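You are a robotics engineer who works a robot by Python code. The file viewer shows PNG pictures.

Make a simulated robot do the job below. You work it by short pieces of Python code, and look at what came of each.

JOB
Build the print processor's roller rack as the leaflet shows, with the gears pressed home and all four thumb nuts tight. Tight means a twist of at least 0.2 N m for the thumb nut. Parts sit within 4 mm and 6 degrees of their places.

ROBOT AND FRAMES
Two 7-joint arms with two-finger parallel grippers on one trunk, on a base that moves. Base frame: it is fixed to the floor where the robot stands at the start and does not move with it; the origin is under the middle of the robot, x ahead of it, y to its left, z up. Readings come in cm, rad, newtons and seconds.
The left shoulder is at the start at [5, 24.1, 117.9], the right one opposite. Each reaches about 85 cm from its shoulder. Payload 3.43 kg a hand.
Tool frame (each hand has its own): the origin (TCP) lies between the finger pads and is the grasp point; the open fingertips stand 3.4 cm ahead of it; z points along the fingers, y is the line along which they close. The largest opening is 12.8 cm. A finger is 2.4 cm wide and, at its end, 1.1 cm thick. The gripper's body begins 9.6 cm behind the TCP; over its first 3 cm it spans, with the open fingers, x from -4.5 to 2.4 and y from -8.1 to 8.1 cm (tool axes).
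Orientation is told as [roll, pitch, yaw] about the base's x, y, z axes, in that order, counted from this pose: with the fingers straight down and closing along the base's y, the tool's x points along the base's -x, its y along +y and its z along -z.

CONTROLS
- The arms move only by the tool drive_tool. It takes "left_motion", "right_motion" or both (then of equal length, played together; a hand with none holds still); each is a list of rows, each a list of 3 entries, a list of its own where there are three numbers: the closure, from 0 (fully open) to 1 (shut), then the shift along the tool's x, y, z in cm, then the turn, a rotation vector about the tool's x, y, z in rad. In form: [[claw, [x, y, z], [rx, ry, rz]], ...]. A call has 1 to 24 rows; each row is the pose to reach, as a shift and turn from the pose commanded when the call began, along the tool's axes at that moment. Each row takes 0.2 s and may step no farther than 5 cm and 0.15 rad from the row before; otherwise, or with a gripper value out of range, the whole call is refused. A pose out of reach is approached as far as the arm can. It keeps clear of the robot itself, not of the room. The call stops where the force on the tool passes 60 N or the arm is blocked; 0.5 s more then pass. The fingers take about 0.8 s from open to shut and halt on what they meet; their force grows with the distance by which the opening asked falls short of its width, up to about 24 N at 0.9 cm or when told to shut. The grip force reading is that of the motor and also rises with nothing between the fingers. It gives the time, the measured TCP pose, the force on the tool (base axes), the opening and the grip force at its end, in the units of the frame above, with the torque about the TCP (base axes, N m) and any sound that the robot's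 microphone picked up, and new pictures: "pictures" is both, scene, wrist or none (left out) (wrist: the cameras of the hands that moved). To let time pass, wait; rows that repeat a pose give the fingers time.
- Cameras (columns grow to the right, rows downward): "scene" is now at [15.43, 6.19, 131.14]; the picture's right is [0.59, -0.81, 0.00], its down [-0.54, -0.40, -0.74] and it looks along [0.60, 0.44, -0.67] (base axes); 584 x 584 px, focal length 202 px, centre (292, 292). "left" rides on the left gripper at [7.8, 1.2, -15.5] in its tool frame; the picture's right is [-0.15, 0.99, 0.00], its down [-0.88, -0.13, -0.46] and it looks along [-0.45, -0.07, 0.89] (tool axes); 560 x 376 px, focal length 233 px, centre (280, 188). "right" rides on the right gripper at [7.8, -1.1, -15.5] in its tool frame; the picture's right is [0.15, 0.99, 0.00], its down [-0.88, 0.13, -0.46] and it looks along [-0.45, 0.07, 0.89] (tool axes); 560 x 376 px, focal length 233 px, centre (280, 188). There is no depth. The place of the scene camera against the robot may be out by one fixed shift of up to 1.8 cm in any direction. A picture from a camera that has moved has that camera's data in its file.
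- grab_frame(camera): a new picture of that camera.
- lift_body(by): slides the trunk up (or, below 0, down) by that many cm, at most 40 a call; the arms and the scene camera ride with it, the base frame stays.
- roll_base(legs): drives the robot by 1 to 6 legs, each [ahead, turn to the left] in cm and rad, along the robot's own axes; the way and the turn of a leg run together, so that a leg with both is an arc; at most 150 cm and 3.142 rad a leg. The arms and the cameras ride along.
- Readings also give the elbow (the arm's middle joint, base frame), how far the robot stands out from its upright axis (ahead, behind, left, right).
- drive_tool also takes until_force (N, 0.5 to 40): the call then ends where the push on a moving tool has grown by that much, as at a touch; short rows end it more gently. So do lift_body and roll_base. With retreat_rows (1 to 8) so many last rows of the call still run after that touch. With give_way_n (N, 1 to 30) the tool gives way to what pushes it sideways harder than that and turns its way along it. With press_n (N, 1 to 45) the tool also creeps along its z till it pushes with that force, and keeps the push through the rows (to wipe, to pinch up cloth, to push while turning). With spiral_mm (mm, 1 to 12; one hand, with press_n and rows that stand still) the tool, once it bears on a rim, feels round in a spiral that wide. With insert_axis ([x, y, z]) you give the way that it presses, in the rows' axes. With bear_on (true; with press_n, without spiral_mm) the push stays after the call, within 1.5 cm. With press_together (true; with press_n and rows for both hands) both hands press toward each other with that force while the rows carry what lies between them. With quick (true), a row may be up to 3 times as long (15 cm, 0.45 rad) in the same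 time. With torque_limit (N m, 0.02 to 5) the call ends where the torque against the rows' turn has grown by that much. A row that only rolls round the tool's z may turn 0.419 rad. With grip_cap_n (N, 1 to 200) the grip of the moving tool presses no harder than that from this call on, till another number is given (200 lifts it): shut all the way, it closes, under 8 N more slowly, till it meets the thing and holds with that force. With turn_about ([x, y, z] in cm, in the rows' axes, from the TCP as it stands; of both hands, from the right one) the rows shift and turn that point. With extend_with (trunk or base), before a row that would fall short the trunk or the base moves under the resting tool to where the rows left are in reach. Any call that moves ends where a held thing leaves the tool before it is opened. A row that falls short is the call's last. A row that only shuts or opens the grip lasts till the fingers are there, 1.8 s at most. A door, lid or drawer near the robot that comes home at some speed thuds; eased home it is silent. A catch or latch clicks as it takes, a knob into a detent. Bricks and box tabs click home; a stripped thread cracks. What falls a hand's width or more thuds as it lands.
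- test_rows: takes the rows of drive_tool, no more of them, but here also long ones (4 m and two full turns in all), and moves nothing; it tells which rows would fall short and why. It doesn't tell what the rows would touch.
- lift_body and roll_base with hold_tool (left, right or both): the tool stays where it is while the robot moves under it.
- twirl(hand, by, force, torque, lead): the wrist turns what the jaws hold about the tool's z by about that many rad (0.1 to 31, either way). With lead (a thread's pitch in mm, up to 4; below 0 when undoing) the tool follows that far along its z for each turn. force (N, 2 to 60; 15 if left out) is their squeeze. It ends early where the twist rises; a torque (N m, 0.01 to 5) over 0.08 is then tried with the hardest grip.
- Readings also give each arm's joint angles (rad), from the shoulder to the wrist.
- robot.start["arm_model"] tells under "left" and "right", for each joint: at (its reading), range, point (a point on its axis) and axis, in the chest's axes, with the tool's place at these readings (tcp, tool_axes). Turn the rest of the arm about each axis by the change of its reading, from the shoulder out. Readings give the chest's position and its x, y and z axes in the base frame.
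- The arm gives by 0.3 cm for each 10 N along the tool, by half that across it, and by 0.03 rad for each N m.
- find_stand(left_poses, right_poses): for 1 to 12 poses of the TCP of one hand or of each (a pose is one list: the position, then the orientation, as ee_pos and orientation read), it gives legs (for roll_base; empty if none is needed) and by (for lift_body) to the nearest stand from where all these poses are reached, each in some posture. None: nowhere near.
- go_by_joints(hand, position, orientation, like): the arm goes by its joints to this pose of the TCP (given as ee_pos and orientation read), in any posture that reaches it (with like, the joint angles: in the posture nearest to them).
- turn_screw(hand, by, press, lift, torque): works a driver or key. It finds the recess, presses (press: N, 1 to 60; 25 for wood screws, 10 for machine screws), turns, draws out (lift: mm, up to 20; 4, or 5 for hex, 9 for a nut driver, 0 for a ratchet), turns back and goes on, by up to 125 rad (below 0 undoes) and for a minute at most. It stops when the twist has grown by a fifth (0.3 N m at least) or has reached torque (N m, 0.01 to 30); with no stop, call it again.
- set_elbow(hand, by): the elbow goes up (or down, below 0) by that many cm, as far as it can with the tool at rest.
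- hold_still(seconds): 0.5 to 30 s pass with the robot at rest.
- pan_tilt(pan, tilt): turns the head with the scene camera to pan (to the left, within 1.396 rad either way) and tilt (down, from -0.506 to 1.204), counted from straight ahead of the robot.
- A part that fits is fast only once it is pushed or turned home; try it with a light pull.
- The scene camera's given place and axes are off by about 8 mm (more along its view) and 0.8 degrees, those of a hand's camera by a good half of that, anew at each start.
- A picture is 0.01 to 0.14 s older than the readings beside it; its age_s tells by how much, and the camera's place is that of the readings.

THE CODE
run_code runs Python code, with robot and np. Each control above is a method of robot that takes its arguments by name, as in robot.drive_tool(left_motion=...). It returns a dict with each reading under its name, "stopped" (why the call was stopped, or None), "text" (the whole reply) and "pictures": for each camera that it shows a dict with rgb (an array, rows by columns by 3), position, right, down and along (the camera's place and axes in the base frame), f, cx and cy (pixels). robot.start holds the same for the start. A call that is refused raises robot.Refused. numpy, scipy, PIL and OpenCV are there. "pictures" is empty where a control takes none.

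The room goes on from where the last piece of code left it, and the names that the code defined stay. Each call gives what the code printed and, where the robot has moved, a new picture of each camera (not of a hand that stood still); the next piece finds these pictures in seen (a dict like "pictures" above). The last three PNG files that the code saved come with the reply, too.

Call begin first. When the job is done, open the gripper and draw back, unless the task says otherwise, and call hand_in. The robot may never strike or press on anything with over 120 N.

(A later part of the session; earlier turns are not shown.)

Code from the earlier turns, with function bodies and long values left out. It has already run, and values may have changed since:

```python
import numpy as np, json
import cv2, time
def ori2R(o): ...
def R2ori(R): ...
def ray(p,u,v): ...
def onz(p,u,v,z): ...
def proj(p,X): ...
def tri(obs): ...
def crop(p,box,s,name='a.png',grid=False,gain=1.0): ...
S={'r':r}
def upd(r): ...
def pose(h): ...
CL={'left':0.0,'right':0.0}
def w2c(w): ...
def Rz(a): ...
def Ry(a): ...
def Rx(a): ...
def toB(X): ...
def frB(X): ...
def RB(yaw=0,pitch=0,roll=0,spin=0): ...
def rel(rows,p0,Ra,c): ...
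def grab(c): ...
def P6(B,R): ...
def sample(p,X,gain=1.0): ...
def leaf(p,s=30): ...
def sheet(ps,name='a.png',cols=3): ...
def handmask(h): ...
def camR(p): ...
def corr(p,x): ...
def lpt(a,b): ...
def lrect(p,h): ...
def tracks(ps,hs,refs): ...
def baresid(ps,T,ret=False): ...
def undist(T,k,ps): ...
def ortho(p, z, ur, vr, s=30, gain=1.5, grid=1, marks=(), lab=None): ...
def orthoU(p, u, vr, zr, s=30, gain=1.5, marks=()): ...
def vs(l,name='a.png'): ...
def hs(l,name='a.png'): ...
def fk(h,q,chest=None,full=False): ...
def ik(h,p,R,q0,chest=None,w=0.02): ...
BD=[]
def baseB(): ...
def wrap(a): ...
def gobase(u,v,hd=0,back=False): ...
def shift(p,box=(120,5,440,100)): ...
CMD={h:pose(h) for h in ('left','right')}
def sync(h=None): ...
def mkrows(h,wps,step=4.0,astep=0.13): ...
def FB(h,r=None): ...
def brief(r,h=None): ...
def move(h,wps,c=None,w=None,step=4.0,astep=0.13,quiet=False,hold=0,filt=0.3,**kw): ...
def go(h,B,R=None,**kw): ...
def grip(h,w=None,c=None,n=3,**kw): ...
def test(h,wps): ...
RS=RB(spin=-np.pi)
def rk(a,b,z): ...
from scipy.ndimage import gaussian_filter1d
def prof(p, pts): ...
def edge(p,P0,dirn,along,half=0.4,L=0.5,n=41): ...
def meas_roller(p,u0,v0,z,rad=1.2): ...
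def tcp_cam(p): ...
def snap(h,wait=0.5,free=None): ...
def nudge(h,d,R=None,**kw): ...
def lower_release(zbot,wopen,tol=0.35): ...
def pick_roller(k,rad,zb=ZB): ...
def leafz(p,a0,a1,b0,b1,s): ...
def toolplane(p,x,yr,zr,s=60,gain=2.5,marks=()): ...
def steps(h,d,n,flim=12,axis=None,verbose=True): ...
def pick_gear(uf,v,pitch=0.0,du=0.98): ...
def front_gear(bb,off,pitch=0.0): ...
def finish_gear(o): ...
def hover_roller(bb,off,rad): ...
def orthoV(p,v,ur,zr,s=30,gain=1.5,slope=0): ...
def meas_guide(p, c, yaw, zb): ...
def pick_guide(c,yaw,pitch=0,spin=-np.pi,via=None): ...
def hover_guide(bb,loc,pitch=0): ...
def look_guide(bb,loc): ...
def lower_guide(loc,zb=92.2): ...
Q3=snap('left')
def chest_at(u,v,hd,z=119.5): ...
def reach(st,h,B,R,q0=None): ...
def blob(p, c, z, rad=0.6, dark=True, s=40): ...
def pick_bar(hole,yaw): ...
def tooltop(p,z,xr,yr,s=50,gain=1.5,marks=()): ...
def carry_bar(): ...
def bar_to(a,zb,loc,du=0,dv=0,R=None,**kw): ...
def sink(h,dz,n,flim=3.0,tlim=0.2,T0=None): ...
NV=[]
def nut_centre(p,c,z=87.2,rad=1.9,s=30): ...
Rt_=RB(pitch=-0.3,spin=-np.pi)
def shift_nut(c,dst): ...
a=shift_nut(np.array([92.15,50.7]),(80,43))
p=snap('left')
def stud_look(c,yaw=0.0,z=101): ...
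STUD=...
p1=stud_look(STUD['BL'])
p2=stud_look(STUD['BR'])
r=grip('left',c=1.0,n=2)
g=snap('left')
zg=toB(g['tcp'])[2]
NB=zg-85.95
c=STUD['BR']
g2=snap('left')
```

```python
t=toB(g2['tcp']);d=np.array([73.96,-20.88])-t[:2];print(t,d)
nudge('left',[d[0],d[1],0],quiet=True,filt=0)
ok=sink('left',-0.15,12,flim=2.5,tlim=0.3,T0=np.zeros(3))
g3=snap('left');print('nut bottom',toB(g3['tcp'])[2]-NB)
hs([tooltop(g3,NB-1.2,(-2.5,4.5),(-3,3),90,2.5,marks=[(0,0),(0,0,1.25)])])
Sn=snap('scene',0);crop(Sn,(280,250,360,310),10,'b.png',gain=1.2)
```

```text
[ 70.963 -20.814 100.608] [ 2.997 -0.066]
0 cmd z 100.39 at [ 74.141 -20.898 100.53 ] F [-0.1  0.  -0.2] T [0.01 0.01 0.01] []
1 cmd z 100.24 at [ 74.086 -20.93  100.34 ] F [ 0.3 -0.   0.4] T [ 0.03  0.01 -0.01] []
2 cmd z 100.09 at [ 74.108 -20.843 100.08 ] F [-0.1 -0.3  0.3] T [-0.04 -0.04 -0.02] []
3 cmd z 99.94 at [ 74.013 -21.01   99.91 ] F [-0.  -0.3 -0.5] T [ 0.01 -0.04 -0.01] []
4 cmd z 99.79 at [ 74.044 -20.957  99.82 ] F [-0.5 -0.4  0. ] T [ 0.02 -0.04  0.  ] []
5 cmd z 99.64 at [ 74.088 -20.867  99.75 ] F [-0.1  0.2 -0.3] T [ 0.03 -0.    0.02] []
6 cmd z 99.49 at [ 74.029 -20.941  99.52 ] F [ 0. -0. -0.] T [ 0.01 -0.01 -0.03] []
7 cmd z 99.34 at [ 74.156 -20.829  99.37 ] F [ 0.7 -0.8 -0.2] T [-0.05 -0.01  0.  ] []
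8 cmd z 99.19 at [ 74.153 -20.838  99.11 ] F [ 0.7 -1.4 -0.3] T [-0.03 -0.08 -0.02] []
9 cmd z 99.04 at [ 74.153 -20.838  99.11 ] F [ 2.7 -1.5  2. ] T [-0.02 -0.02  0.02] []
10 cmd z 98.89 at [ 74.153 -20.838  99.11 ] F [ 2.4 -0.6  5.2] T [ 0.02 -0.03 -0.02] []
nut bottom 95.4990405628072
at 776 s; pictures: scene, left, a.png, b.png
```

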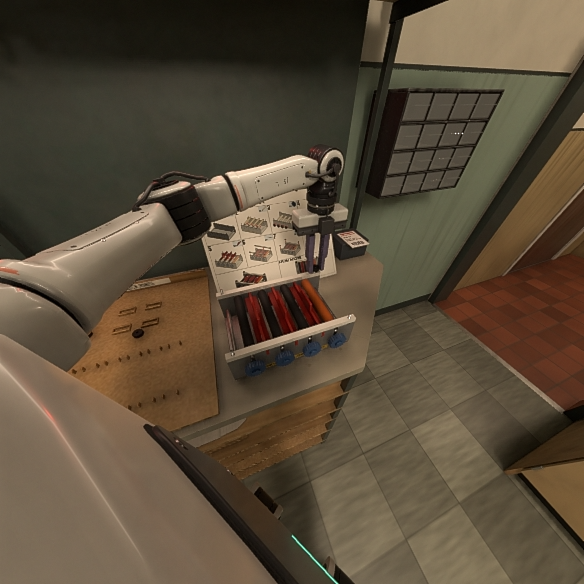

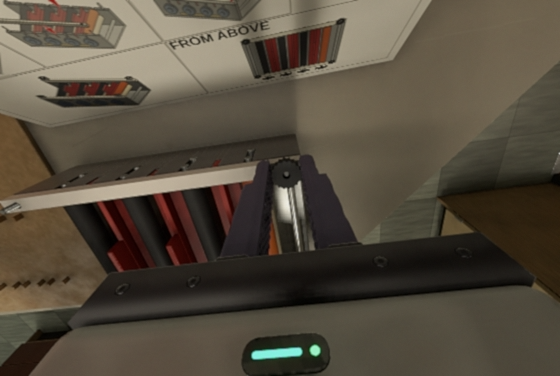

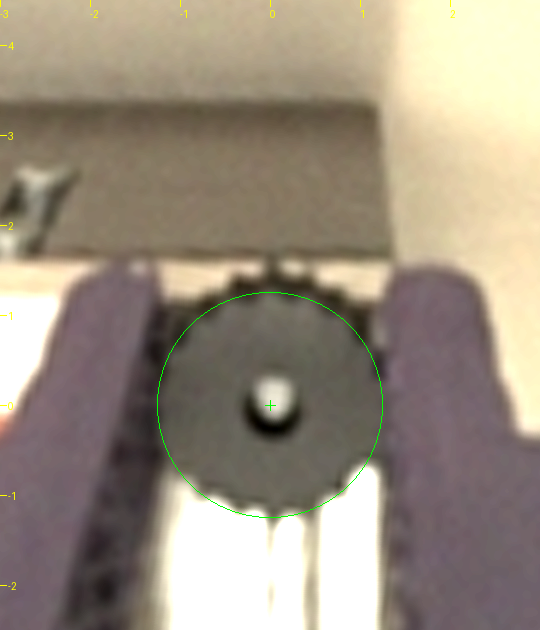

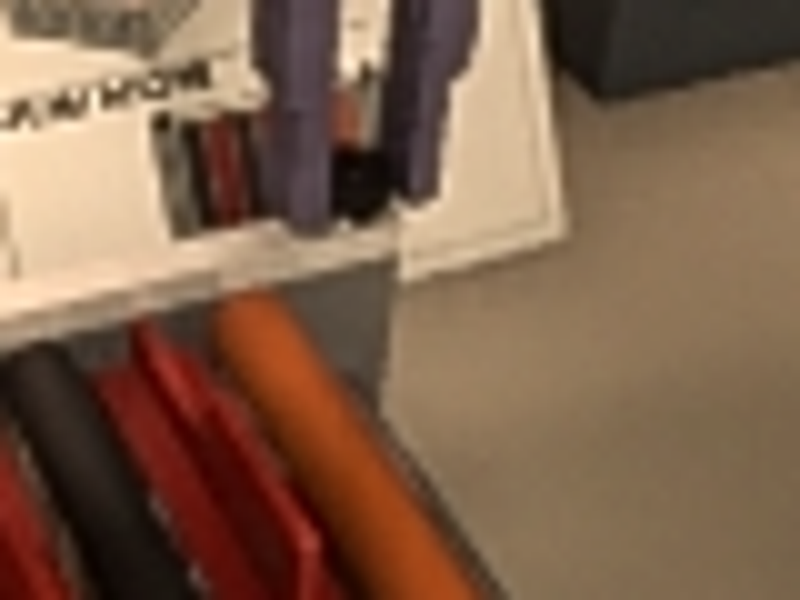

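```python
nudge('left',[0.11,-0.03,0],quiet=True,filt=0,hold=2);print(FB('left'))
def turn(h,ang,dz=0,n=None,**kw):
    n=n or max(1,int(np.ceil(abs(ang)/0.3)))
    rows=[[CL[h],[0,0,dz*i/n],[0,0,ang*i/n]] for i in range(1,n+1)]
    rows+=[rows[-1]]*2
    r=upd(robot.drive_tool(**{h+'_motion':rows},**kw))
    if r['stopped'] or any('out of reach' in k for k in r) or 'press_n' in kw: sync(h)
    else:
        p,R=CMD[h];CMD[h]=(p+R[:,2]*dz,R@Rz(ang))
    print('turn',ang,'cmd z %.2f'%CMD[h][0][2],'at',toB(pose(h)[0]),'F',FB(h).round(1),'T',toB(r[h+'_torque']).round(2),'w',r[h+'_gripper_width'],'q7',r[h+'_joint angles'][6],r['stopped'] or '',[k for k in r if 'hear' in k or 'reach' in k])
    return r
for i in range(4):
    r=turn('left',1.0,dz=0.016,torque_limit=0.15)
    if r['stopped']: break
```

```text
[0.603 0.382 4.95 ]
turn 1.0 cmd z 98.87 at [ 74.129 -20.872  99.09 ] F [-1.8  1.6  4.9] T [0.04 0.05 0.05] w 2.49 q7 0.443  []
turn 1.0 cmd z 98.85 at [ 74.018 -20.969  99.14 ] F [-1.3  2.   4.9] T [ 0.02 -0.02  0.04] w 2.49 q7 -0.553  []
turn 1.0 cmd z 98.84 at [ 73.991 -20.927  99.12 ] F [-1.4 -0.4  4.6] T [ 0.07 -0.01  0.01] w 2.49 q7 -1.55  []
turn 1.0 cmd z 98.82 at [ 74.106 -20.906  99.03 ] F [-0.7  1.9  4.7] T [ 0.07 -0.02  0.  ] w 2.49 q7 -2.55  []
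at 782 s; pictures: scene, left
```

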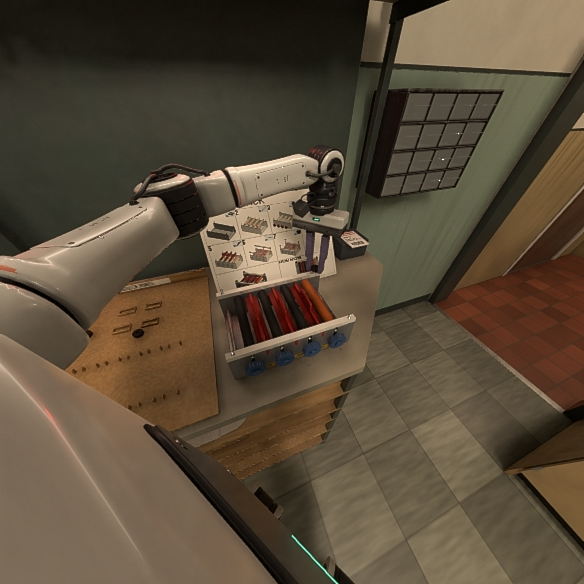

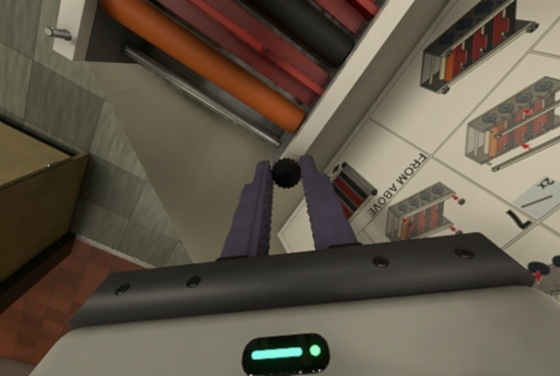

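```python
nudge('left',[0,0,0.35],quiet=True,filt=0,hold=2);print('pull',FB('left'),toB(pose('left')[0]))
nudge('left',[0,0,-0.13],quiet=True,filt=0,hold=2);print('rest',FB('left'))
r=upd(robot.twirl(hand='left',by=20,force=15,torque=0.3,lead=1.0));sync('left');print(r['text']);print(toB(pose('left')[0]))
```

```text
pull [-1.637  2.037 -0.55 ] [ 74.115 -20.909  99.03 ]
rest [-2.352  0.736  1.47 ]
time_s: 849.2
left_ee_pos: [76.78, 6.59, 98.94]
left_orientation: [-0.001, 0.003, -0.508]
left_wrist_force: [0.0, -0.4, -0.2]
left_mean force: [0.38, -0.28, 0.02]
left_torque: [0.01, -0.01, -0.01]
left_gripper_width: 3.92
left_gripper_force: 0.0
left_joint angles: [1.527, 0.579, -1.405, 1.075, -1.669, 1.679, -2.566]
left_elbow: [61.34, 31.7, 119.49]
right_ee_pos: [20.65, -20.94, 110.0]
right_orientation: [0.0, -0.001, -0.586]
right_wrist_force: [0.2, 0.0, -0.1]
right_mean force: [0.09, 0.08, 0.03]
right_torque: [0.03, -0.01, 0.01]
right_gripper_width: 12.81
right_gripper_force: 0.1
right_joint angles: [1.531, 1.189, -0.949, 2.363, -1.143, 1.977, -1.892]
right_elbow: [-2.04, -36.33, 121.26]
trunk travel left (down, up): [-37.4, 2.7]
robot x, y, heading: [12.58, 17.37, -0.594]
stands out: [63.9, 28.0, 45.9, 58.9]
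chest position: [12.37, 17.16, 120.24]
chest axes: [[0.8279, -0.5609, 0.0], [0.5609, 0.8279, 0.0], [0.0, 0.0, 1.0]]
head pan, tilt: [0.6, 0.749]
stops so far: 2
fingers rolled: 18.85
strokes: 7
[ 74.18 -20.88  98.94]
at 849 s; pictures: scene, left
```

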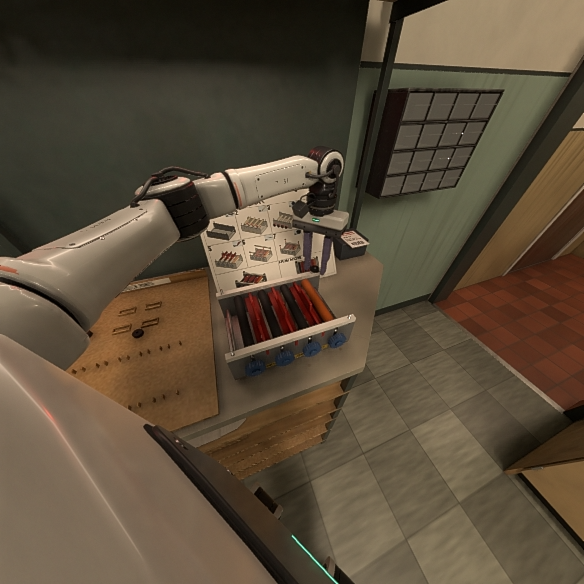

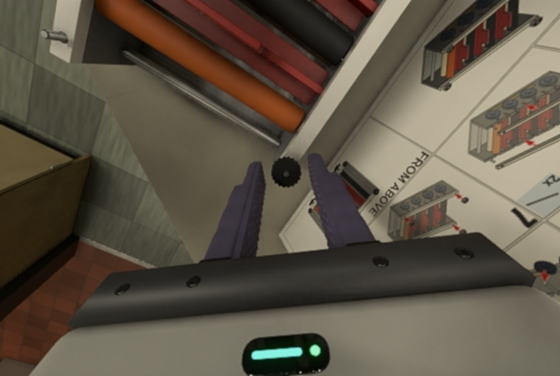

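```python
g4=snap('left');print(toB(g4['tcp']))
Sn=snap('scene',0);a=np.array(crop(Sn,(280,250,360,310),10,'b.png',gain=1.2))
i4=tooltop(g4,NB-1.2,(-2.5,2.5),(-3,3),90,3.5,marks=[(0,0),(0,0,1.25)])
r=upd(robot.twirl(hand='left',by=25,force=15,torque=0.3,lead=1.0));sync('left');brief(r,'left')
g5=snap('left');print(toB(g5['tcp']))
hs([i4,tooltop(g5,NB-1.2,(-2.5,2.5),(-3,3),90,3.5,marks=[(0,0),(0,0,1.25)])])
Sn=snap('scene',0);b=np.array(crop(Sn,(280,250,360,310),10,'b.png',gain=1.2));hs([a,b],'b.png')
```

```text
[ 74.109 -20.867  98.915]
t=881.6 stop=the twist at the wrist rose to the torque asked for
 left: B=[ 74.143 -20.834  98.92 ] cmd=[ 74.143 -20.834  98.92 ] o=[-0.005  0.006  1.417] F=[0.  0.2 0.1] T=[ 0.01 -0.01  0.  ] w=3.91 gf=0.1 q7=-0.278
 fingers rolled: 3.211
 strokes: 4
[ 74.107 -20.832  98.902]
at 882 s; pictures: scene, left, a.png, b.png
```

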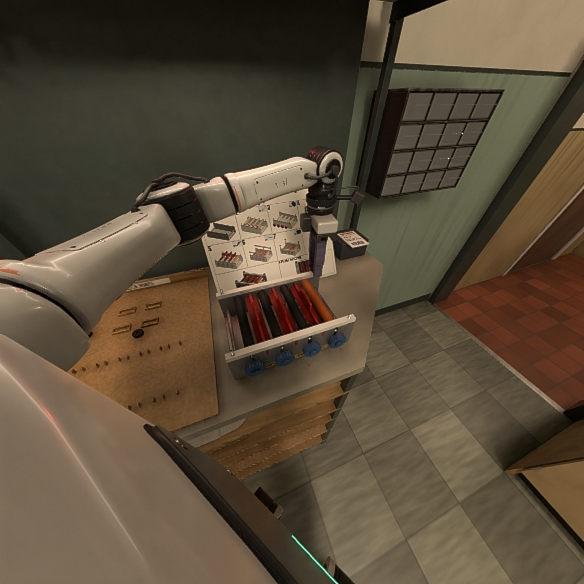

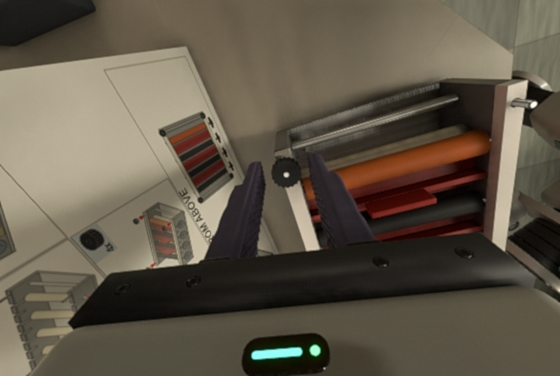

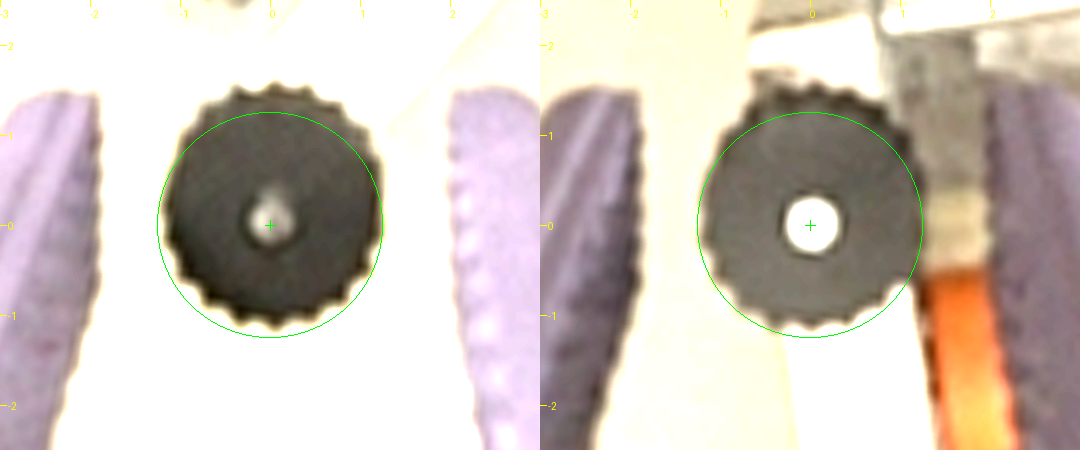

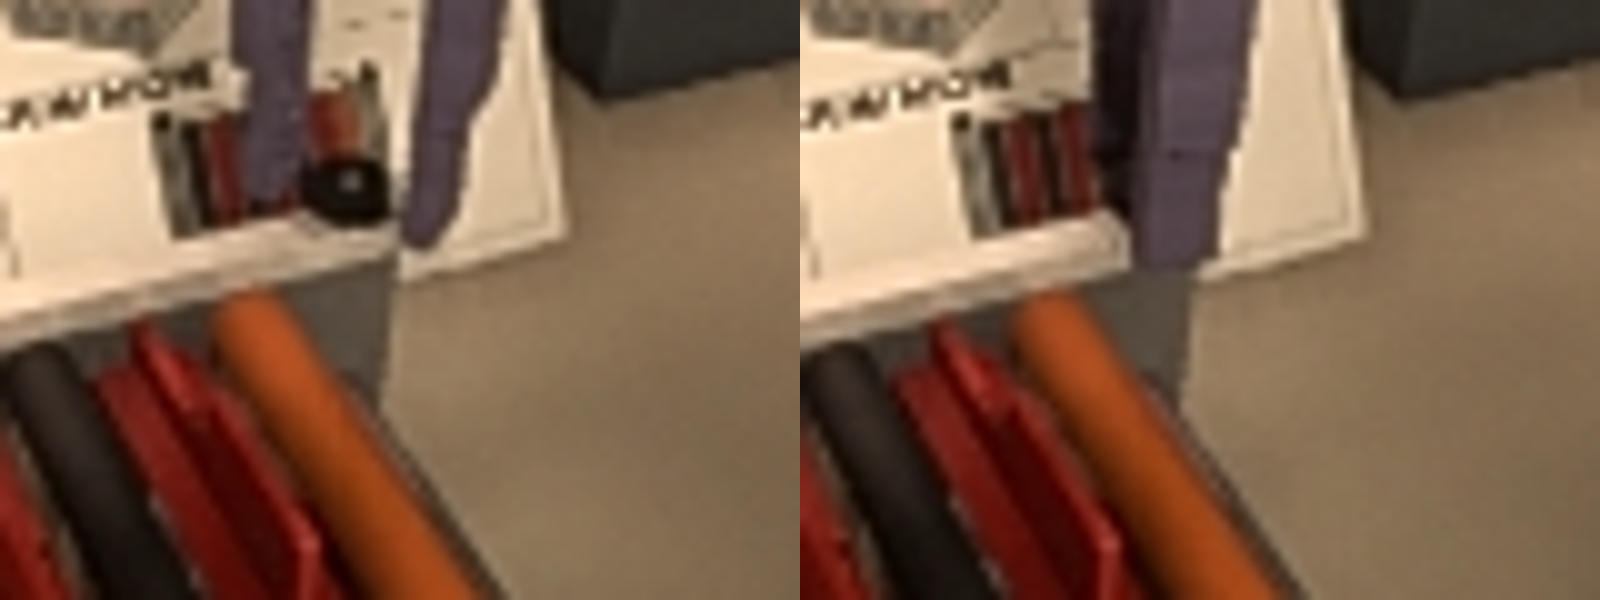

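```python
def Tz(h='left',n=4):
    v=[]
    for i in range(n):
        r=upd(robot.hold_still(seconds=0.5));v.append(r[h+'_torque'][2])
    return float(np.mean(v))
def verify(target=0.3,stepa=0.015,nmax=30):
    CL['left']=w2c(S['r']['left_gripper_width'])
    t0=Tz();grip('left',c=1.0,n=2,quiet=True);print('open %.3f gripped %.3f'%(t0,Tz(n=2)),'w',S['r']['left_gripper_width'],FB('left').round(1))
    tot=0;log=[]
    for i in range(nmax):
        rows=[[1.0,[0,0,0],[0,0,stepa]]]*2
        r=upd(robot.drive_tool(left_motion=rows));tot+=stepa;p,R=CMD['left'];CMD['left']=(p,R@Rz(stepa))
        t=Tz(n=2)-t0;log.append((round(tot,3),round(t,2)))
        snd=[f'{k}' for k in r if 'hear' in k]
        if snd: print(snd)
        if t>target or r['stopped'] or snd: break
    print(log,'steady %.3f'%(Tz(n=5)-t0),'F',FB('left').round(1))
    grip('left',w=3.9,quiet=True)
verify()
```

```text
open -0.005 gripped -0.010 w 2.33 [0.3 0.1 0.2]
[(0.015, 0.12), (0.03, 0.09), (0.045, 0.09), (0.06, 0.11), (0.075, 0.12), (0.09, 0.08), (0.105, 0.12), (0.12, 0.12), (0.135, 0.1), (0.15, 0.1), (0.165, 0.13), (0.18, 0.14), (0.195, 0.15), (0.21, 0.12), (0.225, 0.14), (0.24, 0.11), (0.255, 0.12), (0.27, 0.12), (0.285, 0.12), (0.3, 0.15), (0.315, 0.13), (0.33, 0.12), (0.345, 0.12), (0.36, 0.12), (0.375, 0.12), (0.39, 0.14), (0.405, 0.13), (0.42, 0.11), (0.435, 0.12), (0.45, 0.12)] steady 0.085 F [-0.1 -0.1  0.4]
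at 935 s; pictures: scene, left
```

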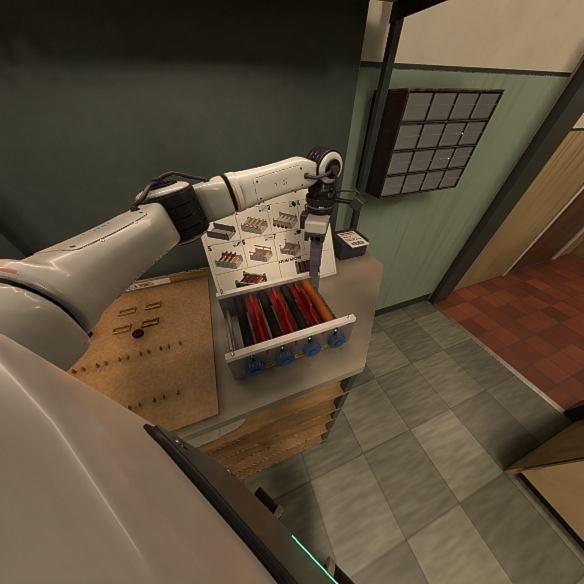

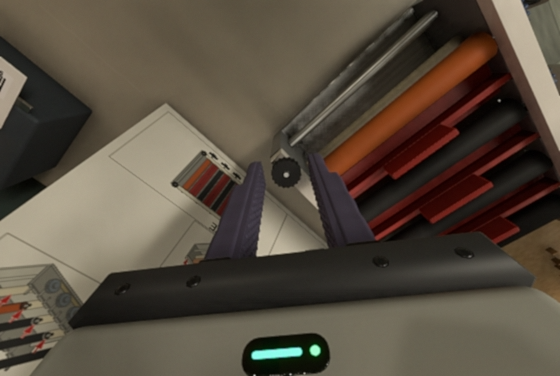

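```python
g6=snap('left')
def phase(p,z,c=None):
    th=np.linspace(np.radians(110),np.radians(250),141)   # the side away from the camera
    if c is None: c=(0.05,0.02)
    rr=np.linspace(0.95,1.45,26)
    X=np.stack([c[0]+rr[None]*np.cos(th)[:,None],c[1]+rr[None]*np.sin(th)[:,None],np.full((len(th),len(rr)),z)],-1)
    im=sample(p,p['tcp']+X@p['Rt'].T).astype(float).mean(-1)
    n=(im-im[:,:2].mean(1,keepdims=True))/np.maximum(im[:,-3:].mean(1,keepdims=True)-im[:,:2].mean(1,keepdims=True),10)
    e=(1-np.clip(n,0,1)).sum(1);e=e-gaussian_filter1d(e,10)
    return {k:(round(abs((e*np.exp(1j*k*th)).mean()),2),round(float(np.angle((e*np.exp(1j*k*th)).sum())/k),3)) for k in (18,20,22,24)}
print(phase(g5,2.6),phase(g6,2.6),sep='\n')
hs([tooltop(p,2.6,(-2.5,2.5),(-3,3),100,3,marks=[(0,0)]) for p in (g5,g6)])
Sn=snap('scene',0);crop(Sn,(280,250,360,310),10,'b.png',gain=1.2)
```

```text
{18: (np.float64(0.82), 0.002), 20: (np.float64(0.49), -0.019), 22: (np.float64(0.4), 0.104), 24: (np.float64(0.22), 0.024)}
{18: (np.float64(0.39), -0.012), 20: (np.float64(0.56), -0.01), 22: (np.float64(0.09), 0.077), 24: (np.float64(0.06), 0.089)}
at 935 s; pictures: scene, a.png, b.png
```

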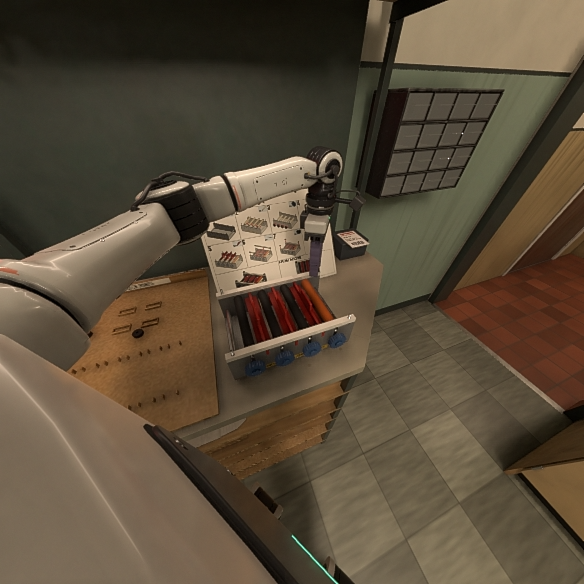

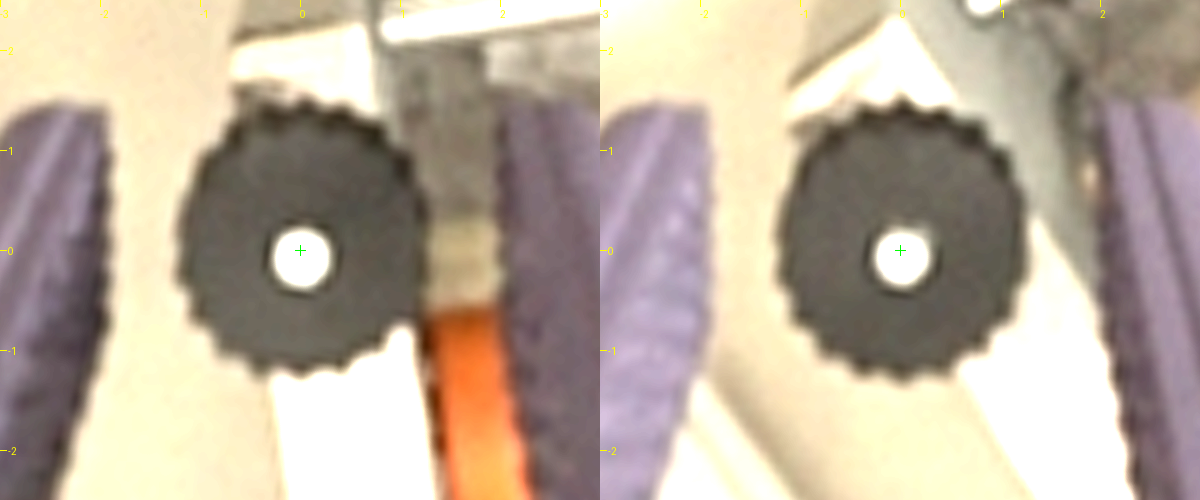

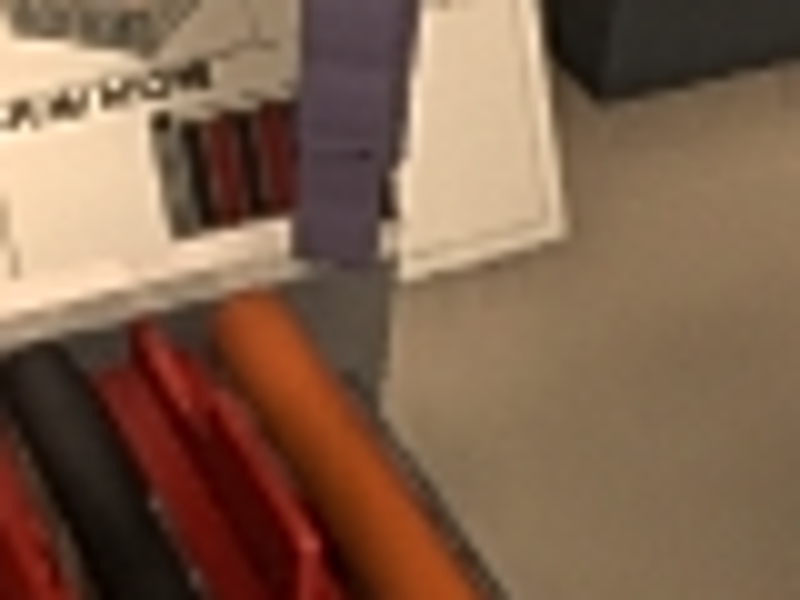

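```python
nudge('left',[0,0,-0.2],quiet=True,filt=0,hold=2);print(FB('left'),toB(pose('left')[0]))
def slow(stepa,nmax,target=0.3,t0=0.0,dz=0.0):
    tot=0;log=[]
    for i in range(nmax):
        rows=[[CL['left'],[0,0,dz*stepa],[0,0,stepa]]]*3
        r=upd(robot.drive_tool(left_motion=rows,torque_limit=0.45));tot+=stepa
        if r['stopped']: sync('left')
        else: p,R=CMD['left'];CMD['left']=(p+R[:,2]*dz*stepa,R@Rz(stepa))
        ta=r['left_torque'][2];t=Tz(n=1)-t0;log.append((round(tot,2),ta,round(t,2),round(FB('left')[2],1)))
        snd=[f'{k}' for k in r if 'hear' in k]
        if snd: print(snd)
        if t>target or r['stopped'] or snd or r['left_joint angles'][6]<-2.8: break
    print(log,r['stopped'],'steady %.3f'%(Tz(n=3)-t0),'F',FB('left').round(1),'w',S['r']['left_gripper_width'],'q7',S['r']['left_joint angles'][6])
grip('left',c=1.0,n=2)
slow(0.1,18)
```

```text
[0.024 0.119 0.22 ] [ 74.008 -20.826  98.54 ]
t=937.1 stop=None
 left: B=[ 74.017 -20.83   98.54 ] cmd=[ 74.143 -20.834  98.72 ] o=[-0.005  0.01   0.97 ] F=[ 0.  -0.3  0.2] T=[-0.01  0.    0.03] w=2.32 gf=24.1 q7=-0.724
[(0.1, 0.13, 0.07, np.float64(0.2)), (0.2, 0.1, 0.14, np.float64(0.0)), (0.3, 0.14, 0.14, np.float64(0.2)), (0.4, 0.23, 0.12, np.float64(0.1)), (0.5, 0.21, 0.1, np.float64(0.1)), (0.6, 0.18, 0.14, np.float64(0.4)), (0.7, 0.18, 0.19, np.float64(0.0)), (0.8, 0.26, 0.11, np.float64(-0.0)), (0.9, -0.12, -0.05, np.float64(0.1))] stopped in row 3 (left hand): the torque grew by the amount asked; the commanded pose is now the measured one steady -0.003 F [-0.1  0.3 -0.1] w 2.34 q7 -1.597
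at 953 s; pictures: scene, left
```

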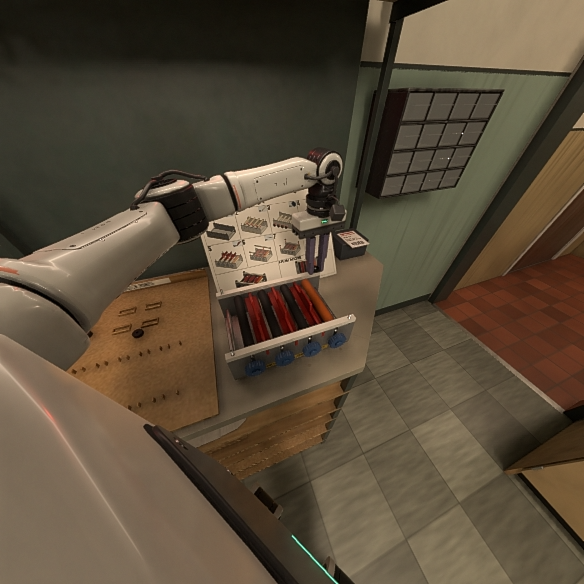

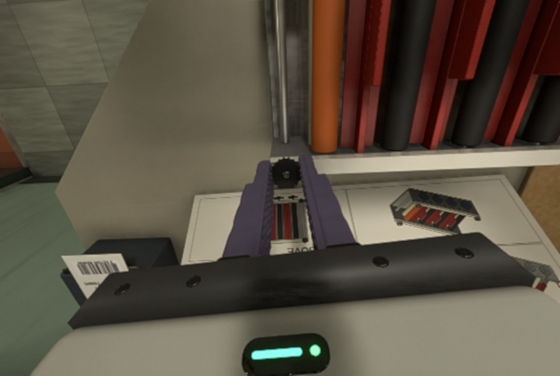

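```python
grip('left',w=3.9,quiet=True)
g7=snap('left');print(phase(g7,2.3),R2ori(g6['Rt'])[2]-R2ori(g7['Rt'])[2],R2ori(g5['Rt'])[2]-R2ori(g6['Rt'])[2],toB(g7['tcp']))
hs([tooltop(p,z,(-2.5,2.5),(-3,3),100,3,marks=[(0,0)]) for p,z in ((g6,2.6),(g7,2.3))])
nudge('left',[0,0,5],quiet=True,step=2)
# side view: camera low on the near side
Rv=RB(pitch=-0.9,yaw=-0.15)
wp=[(frB([73,-19,104]),RB(pitch=-0.3,yaw=-0.15)),(frB([73,-17,103]),Rv)]
print(test('left',wp),S['r']['left_joint angles'])
```

```text
{18: (np.float64(0.37), -0.041), 20: (np.float64(0.55), -0.048), 22: (np.float64(0.14), 0.115), 24: (np.float64(0.12), 0.11)} 0.8662040980699637 0.45325187191586824 [ 74.015 -20.858  98.585]
True [1.593, 0.574, -1.358, 1.068, -1.662, 1.772, -1.602]
at 956 s; pictures: scene, left, a.png
```

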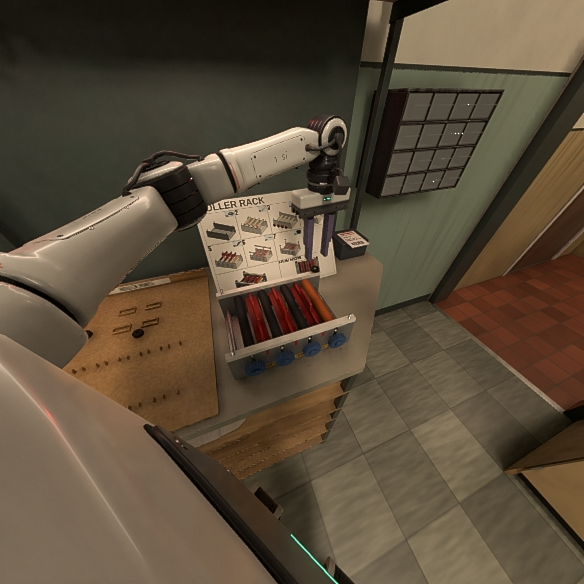

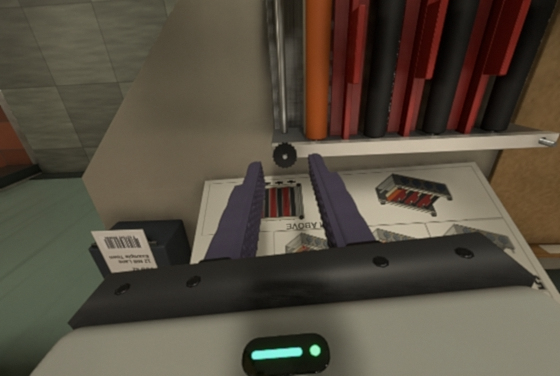

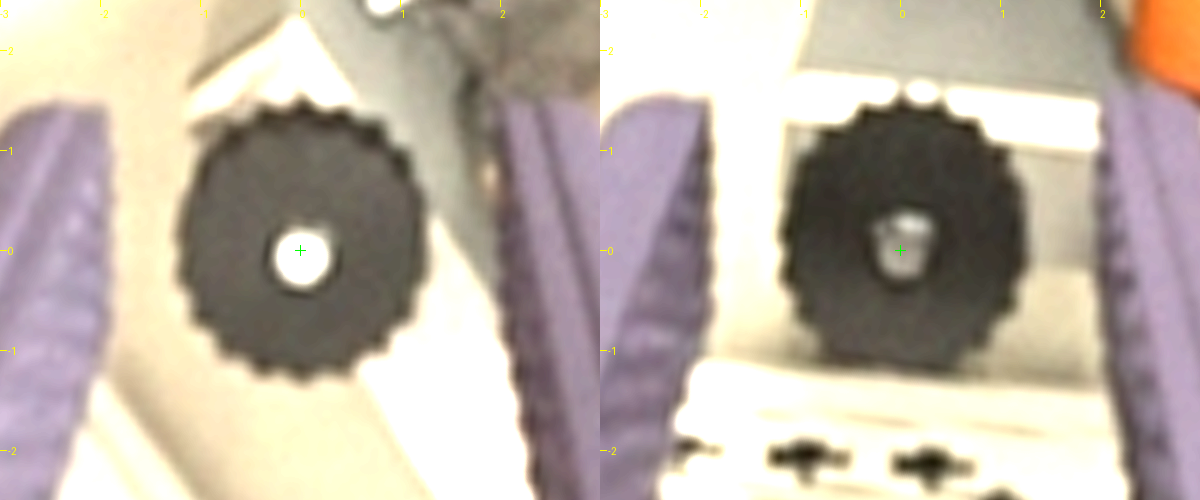

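```python
move('left',wp,quiet=True)
Rv=RB(pitch=-1.05,yaw=-0.15)
wp=[(frB([76,-17.5,105]),Rv)]
if test('left',wp): move('left',wp,quiet=True)
g8=snap('left');print(toB(g8['position']),S['r']['left_joint angles'],toB(S['r']['left_elbow']))
uv=proj(g8,frB([74,-20.86,95.5]));print(uv)
hs([orthoU(g8,73.3,(-24,-16),(92,99),100,2.0)])
```

```text
[ 58.719 -14.258 106.141] [1.745, 0.668, -1.906, 1.866, -2.456, 1.773, -1.145] [ 69.554  11.142 124.31 ]
[220.6    62.157]
at 959 s; pictures: scene, left, a.png
```

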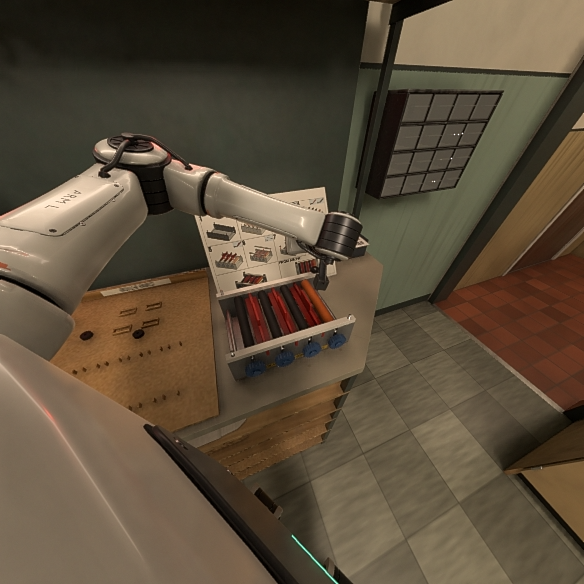

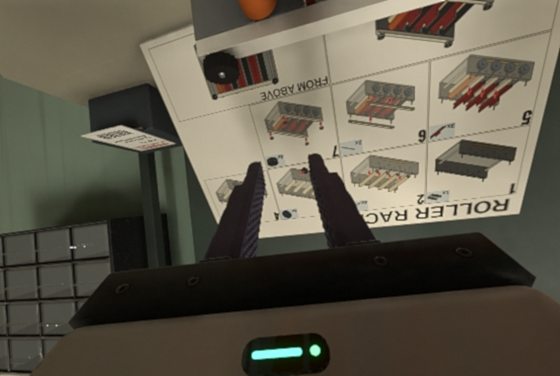

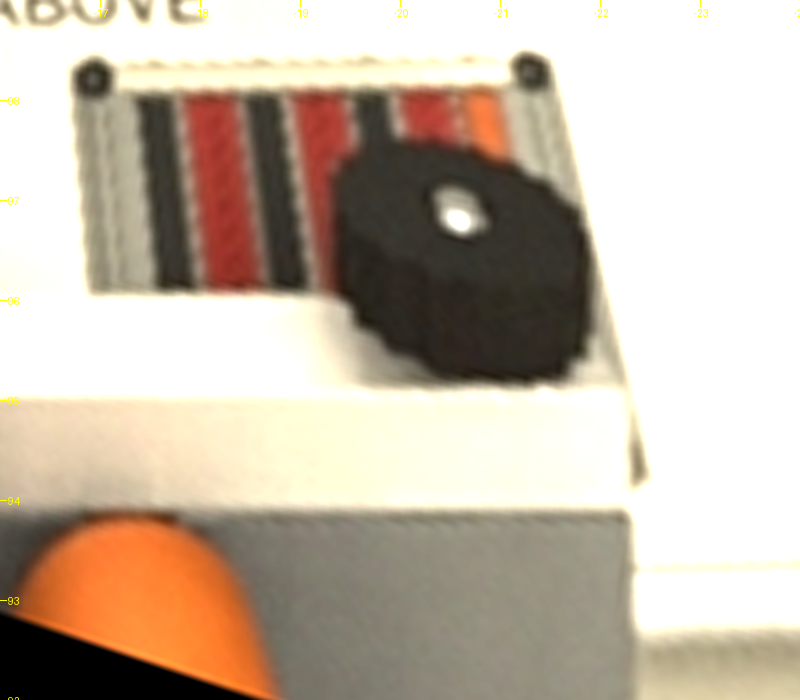

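```python
move('left',[(frB([72,-12,106]),RB(pitch=-0.3)),(frB([70,0,106]),RB(spin=-1.57)),(frB([72,15,105]),RS)],quiet=True);print(S['r']['left_joint angles'])
def pick_nut(c):
    c=np.array(c,float)
    go('left',[c[0],c[1],100],RS,w=3.8,quiet=True);go('left',[c[0],c[1],92],RS,quiet=True,step=3)
    r=go('left',[c[0],c[1],89.65],RS,until_force=4,step=0.8,quiet=True);assert not r['stopped']
    g=snap('left');t=toB(g['tcp']);h,d=blob(g,c,87.2,rad=0.65);print('hole',h,d,'tcp',t)
    assert np.linalg.norm(h-t[:2])<0.4 and 0.45<d<0.8
    nudge('left',[h[0]-t[0]-0.03,h[1]-t[1],89.52-t[2]],quiet=True,filt=0)
    r=grip('left',c=1.0,n=2);assert 2.2<r['left_gripper_width']<2.7
    g=snap('left');nb=toB(g['tcp'])[2]-85.95;print('NB',nb,S['r']['left_joint angles'])
    nudge('left',[0,0,3],quiet=True,step=1);nudge('left',[0,0,11.5],quiet=True)
    return nb
def near_stud(c,nb,R=None):
    R=RS if R is None else R;d=toB(R[:,0])*3
    go('left',[c[0]-d[0],c[1]-d[1],104],R,quiet=True)
    go('left',[c[0]-d[0],c[1]-d[1],97.0+nb],R,step=2,quiet=True)
    g2=snap('left');print('tcp',toB(g2['tcp']),S['r']['left_joint angles'])
    hs([tooltop(g2,nb-1.25,(-2.5,4.5),(-3,3),90,2.5,marks=[(0,0),(0,0,1.25)]),cv2.resize(ortho(g2,96.45,(c[0]-2,c[0]+2),(c[1]-2,c[1]+2),157.5,1.5,marks=[c]),(630,630))])
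    return g2
go('left',[80,36,102],RS,quiet=True)
NB=pick_nut((86.35,49.5))
go('left',[76,25,104],quiet=True)
g2=near_stud(STUD['BL'],NB)
```

```text
[1.805, 1.754, -1.482, 2.11, -1.435, 1.864, 1.337]
hole [86.394 49.465] 0.6530966601401966 tcp [86.366 49.473 89.671]
t=974.1 stop=None
 left: B=[86.365 49.36  89.51 ] cmd=[86.373 49.487 89.487] o=[-0.003  0.003 -3.14 ] F=[-0.   0.  -0.1] T=[0.03 0.03 0.01] w=2.44 gf=23.5 q7=0.023
NB 3.5418230826175545 [1.745, 2.04, -1.859, 1.094, -1.585, 1.412, 0.023]
tcp [ 70.893   6.123 100.562] [1.234, 1.48, -1.065, 2.07, -1.517, 1.735, 1.545]
at 982 s; pictures: scene, left, a.png
```

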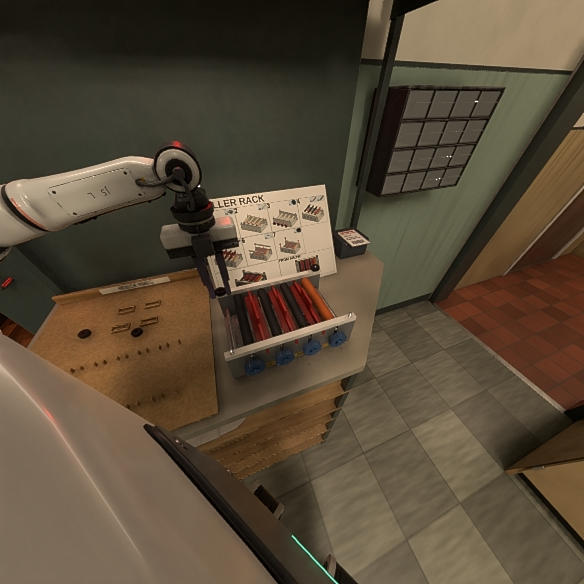

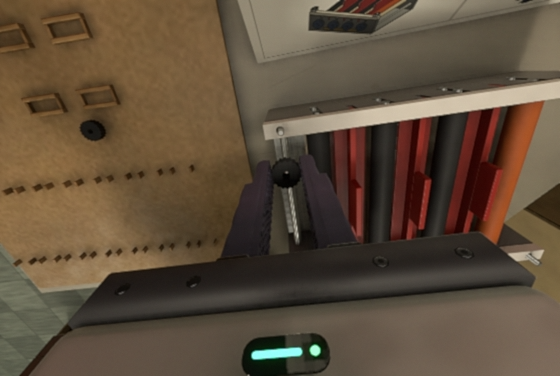

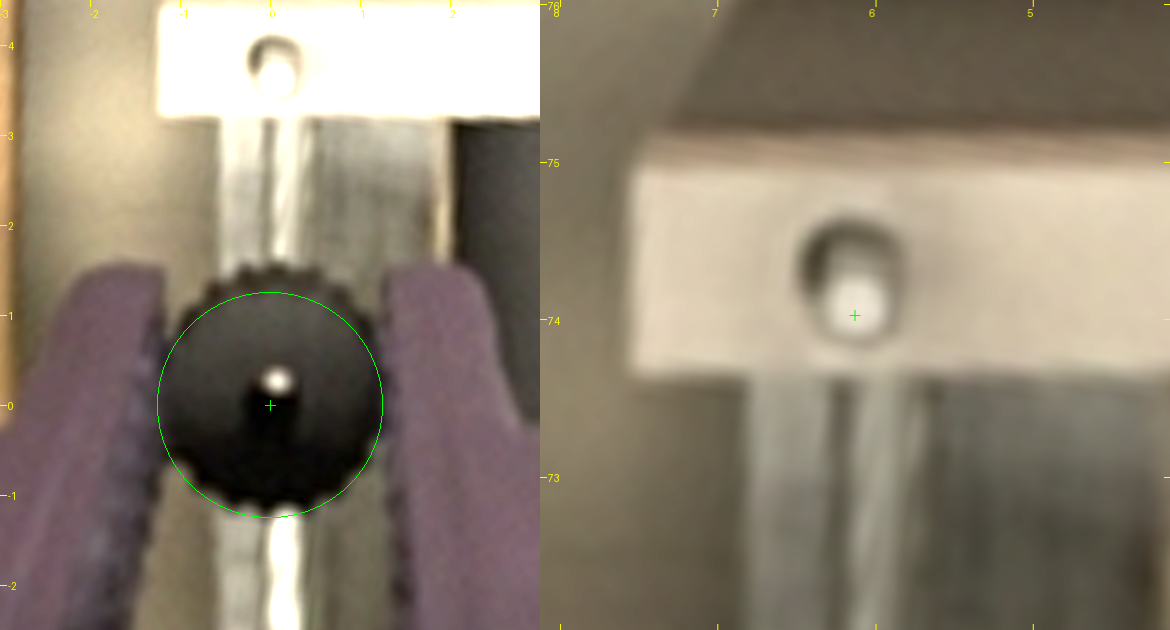

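```python
def seat_nut(g2,stud,nutx=0.05):
    t=toB(g2['tcp']);d=np.array(stud)-t[:2]-toB(g2['Rt'][:,0])[:2]*nutx
    nudge('left',[d[0],d[1],0],quiet=True,filt=0)
    nudge('left',[0,0,-0.3],quiet=True,filt=0)
    sink('left',-0.18,11,flim=3.0,tlim=0.3,T0=np.zeros(3))
    z=toB(pose('left')[0])[2]-NB;print('nut bottom',z);return z
z=seat_nut(g2,(74.07,6.12));assert z<95.8
F=FB('left');nudge('left',[F[0]/25,F[1]/25,0],quiet=True,filt=0,hold=2);print(FB('left'))
ang=0
for i in range(4):
    r=turn('left',1.0,dz=0.016,torque_limit=0.12)
    if r['stopped']: break
    ang+=1
```

```text
0 cmd z 100.06 at [73.986  6.14  99.98 ] F [-0.4 -0.5 -0.2] T [ 0.01 -0.01 -0.01] []
1 cmd z 99.88 at [74.175  5.962 99.86 ] F [ 0.1  0.2 -0.2] T [-0.01  0.03  0.03] []
2 cmd z 99.70 at [74.037  6.078 99.68 ] F [-0.7 -0.7  0.5] T [-0.03 -0.02  0.  ] []
3 cmd z 99.52 at [74.229  6.049 99.52 ] F [-0.1 -0.1  0.3] T [ 0.04 -0.    0.  ] []
4 cmd z 99.34 at [74.064  6.207 99.3  ] F [-0.1  0.4  0.6] T [ 0.02  0.02 -0.02] []
5 cmd z 99.16 at [74.173  6.155 99.27 ] F [ 0.1 -0.3  0.1] T [-0.03 -0.02  0.  ] []
6 cmd z 98.98 at [74.207  6.046 99.11 ] F [-1.  -0.1  1.2] T [ 0.01 -0.   -0.03] []
7 cmd z 98.80 at [74.198  6.05  99.11 ] F [-0.2  0.6  4.1] T [ 0.06  0.03 -0.04] []
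nut bottom 95.56817691738244
[-0.778 -1.47   6.63 ]
turn 1.0 cmd z 98.79 at [74.198  6.05  99.1  ] F [-0.3  0.5  4. ] T [0.01 0.04 0.04] w 2.42 q7 0.44  []
turn 1.0 cmd z 98.77 at [74.214  6.065 99.07 ] F [-0.2  0.3  4.1] T [-0.    0.05  0.04] w 2.42 q7 -0.569  []
turn 1.0 cmd z 98.76 at [74.229  6.049 99.06 ] F [-0.5 -0.2  4.9] T [0.09 0.07 0.  ] w 2.42 q7 -1.571  []
turn 1.0 cmd z 98.74 at [74.079  5.934 99.03 ] F [-0.4 -0.5  4.5] T [-0.    0.04  0.04] w 2.42 q7 -2.566  []
at 994 s; pictures: scene, left
```

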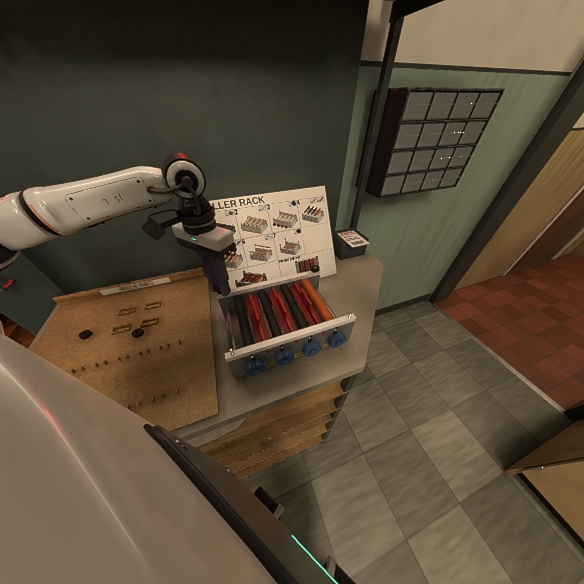

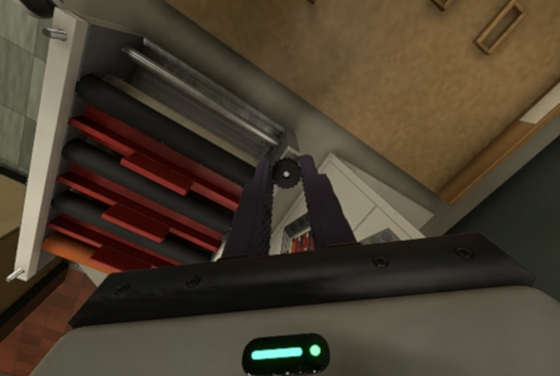

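```python
def spin_free(ang):
    n=int(np.ceil(abs(ang)/2.8))
    for i in range(n):
        a=ang/n;m=int(np.ceil(abs(a)/0.4))
        r=upd(robot.drive_tool(left_motion=[[CL['left'],[0,0,0],[0,0,a*j/m]] for j in range(1,m+1)]))
        assert not r['stopped'] and not any('out of reach' in k for k in r), r['text']
        p,R=CMD['left'];CMD['left']=(p,R@Rz(a))
def regrip(q7=2.5):
    grip('left',w=3.7,quiet=True)
    spin_free(S['r']['left_joint angles'][6]-q7)
    r=grip('left',c=1.0,n=2,quiet=True);print('regrip w',r['left_gripper_width'],FB('left').round(1),toB(pose('left')[0]))
def q7(): return S['r']['left_joint angles'][6]
nudge('left',[0,0,0.2],quiet=True,filt=0,hold=1);print(FB('left'))
stop=False
for s_ in range(5):
    regrip()
    for i in range(5):
        a=q7();r=turn('left',1.0,dz=0.016,torque_limit=0.12);ang+=a-q7()
        if r['stopped']: stop=True;break
    print('total',ang)
    if stop: break
```

```text
[-0.82 -0.76  2.6 ]
regrip w 2.47 [ 0.4 -0.   0.1] [74.061  6.027 98.94 ]
turn 1.0 cmd z 98.92 at [74.087  5.985 98.93 ] F [-0.1 -0.4  0.2] T [-0.01  0.01 -0.02] w 2.46 q7 1.503  []
turn 1.0 cmd z 98.91 at [74.016  6.022 98.84 ] F [-0.6 -2.3  0.4] T [ 0.05 -0.03  0.03] w 2.46 q7 0.501  []
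turn 1.0 cmd z 98.89 at [73.962  6.021 98.82 ] F [-0.9 -2.3 -0.3] T [0.04 0.02 0.02] w 2.46 q7 -0.501  []
turn 1.0 cmd z 98.88 at [73.997  6.115 98.88 ] F [-0.8 -2.7 -0.2] T [ 0.03 -0.01  0.02] w 2.46 q7 -1.499  []
turn 1.0 cmd z 98.86 at [74.012  6.152 98.86 ] F [-0.6 -0.3 -0.2] T [ 0.01 -0.    0.  ] w 2.46 q7 -2.498  []
total 9.008
regrip w 2.35 [ 0.1 -0.1 -0.1] [74.201  6.145 98.82 ]
turn 1.0 cmd z 98.84 at [74.219  6.106 98.81 ] F [0.1 0.1 0.2] T [ 0.02 -0.02 -0.04] w 2.35 q7 1.503  []
turn 1.0 cmd z 98.83 at [74.171  6.092 98.84 ] F [ 2.1 -1.4  0. ] T [ 0.07 -0.07  0.01] w 2.35 q7 0.499  []
turn 1.0 cmd z 98.81 at [74.139  6.093 98.82 ] F [-1.3 -2.8 -0.2] T [-0.06 -0.03 -0.01] w 2.35 q7 -0.503  []
turn 1.0 cmd z 98.80 at [74.131  6.128 98.81 ] F [-0.5 -2.8  0.6] T [ 0.02  0.09 -0.01] w 2.35 q7 -1.499  []
turn 1.0 cmd z 98.78 at [74.147  6.144 98.8  ] F [-0.7 -2.1  0.2] T [-0.02  0.04  0.01] w 2.35 q7 -2.503  []
total 14.014
regrip w 2.48 [ 0.2 -0.2 -0.1] [74.07   6.109 98.76 ]
turn 1.0 cmd z 98.76 at [74.213  6.034 98.68 ] F [ 1.7 -1.1  0.5] T [-0.03  0.03 -0.02] w 2.48 q7 1.499  []
turn 1.0 cmd z 98.75 at [74.186  5.99  98.67 ] F [-0.1 -2.6  0.2] T [ 0.04 -0.08 -0.02] w 2.48 q7 0.497  []
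turn 1.0 cmd z 98.73 at [74.158  6.001 98.65 ] F [-0.7 -2.8 -0.1] T [-0.15  0.01  0.02] w 2.48 q7 -0.499  []
turn 1.0 cmd z 98.72 at [74.117  6.006 98.65 ] F [-0.9 -3.5 -0.1] T [-0.05 -0.02  0.02] w 2.48 q7 -1.497  []
turn 1.0 cmd z 98.70 at [74.121  6.047 98.62 ] F [-0.4 -0.7 -0.1] T [-0.05 -0.02  0.03] w 2.48 q7 -2.499  []
total 19.017999999999997
regrip w 2.43 [ 0.3 -0.2  0. ] [74.085  6.178 98.71 ]
turn 1.0 cmd z 98.68 at [74.097  6.152 98.7  ] F [-0.  -0.4  0.5] T [-0.03  0.04  0.02] w 2.43 q7 1.499  []
turn 1.0 cmd z 98.67 at [74.081  6.137 98.68 ] F [-0.3 -0.5  0.4] T [ 0.03 -0.06 -0.01] w 2.43 q7 0.503  []
turn 1.0 cmd z 98.65 at [74.043  5.98  98.67 ] F [-1.  -2.6  2.4] T [0.01 0.05 0.  ] w 2.43 q7 -0.504  []
turn 1.0 cmd z 98.64 at [74.046  5.989 98.65 ] F [-0.4 -2.4  2. ] T [-0.    0.02 -0.02] w 2.43 q7 -1.503  []
turn 1.0 cmd z 98.62 at [74.044  6.012 98.63 ] F [-0.3 -2.7  0.4] T [ 0.05 -0.14 -0.01] w 2.42 q7 -2.506  []
total 24.024999999999995
regrip w 2.42 [1.1 1.5 0.3] [74.167  6.339 98.52 ]
turn 1.0 cmd z 98.60 at [74.202  6.176 98.61 ] F [ 2.8 -1.5  0.1] T [ 0.12 -0.08  0.06] w 2.37 q7 1.503  []
turn 1.0 cmd z 98.59 at [74.229  6.049 98.59 ] F [ 0.3 -0.6  1. ] T [ 0.02 -0.03 -0.05] w 2.36 q7 1.019 stopped in row 3 (left hand): the torque grew by the amount asked; the commanded pose is now the measured one []
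total 25.506999999999998
at 1052 s; pictures: scene, left
```

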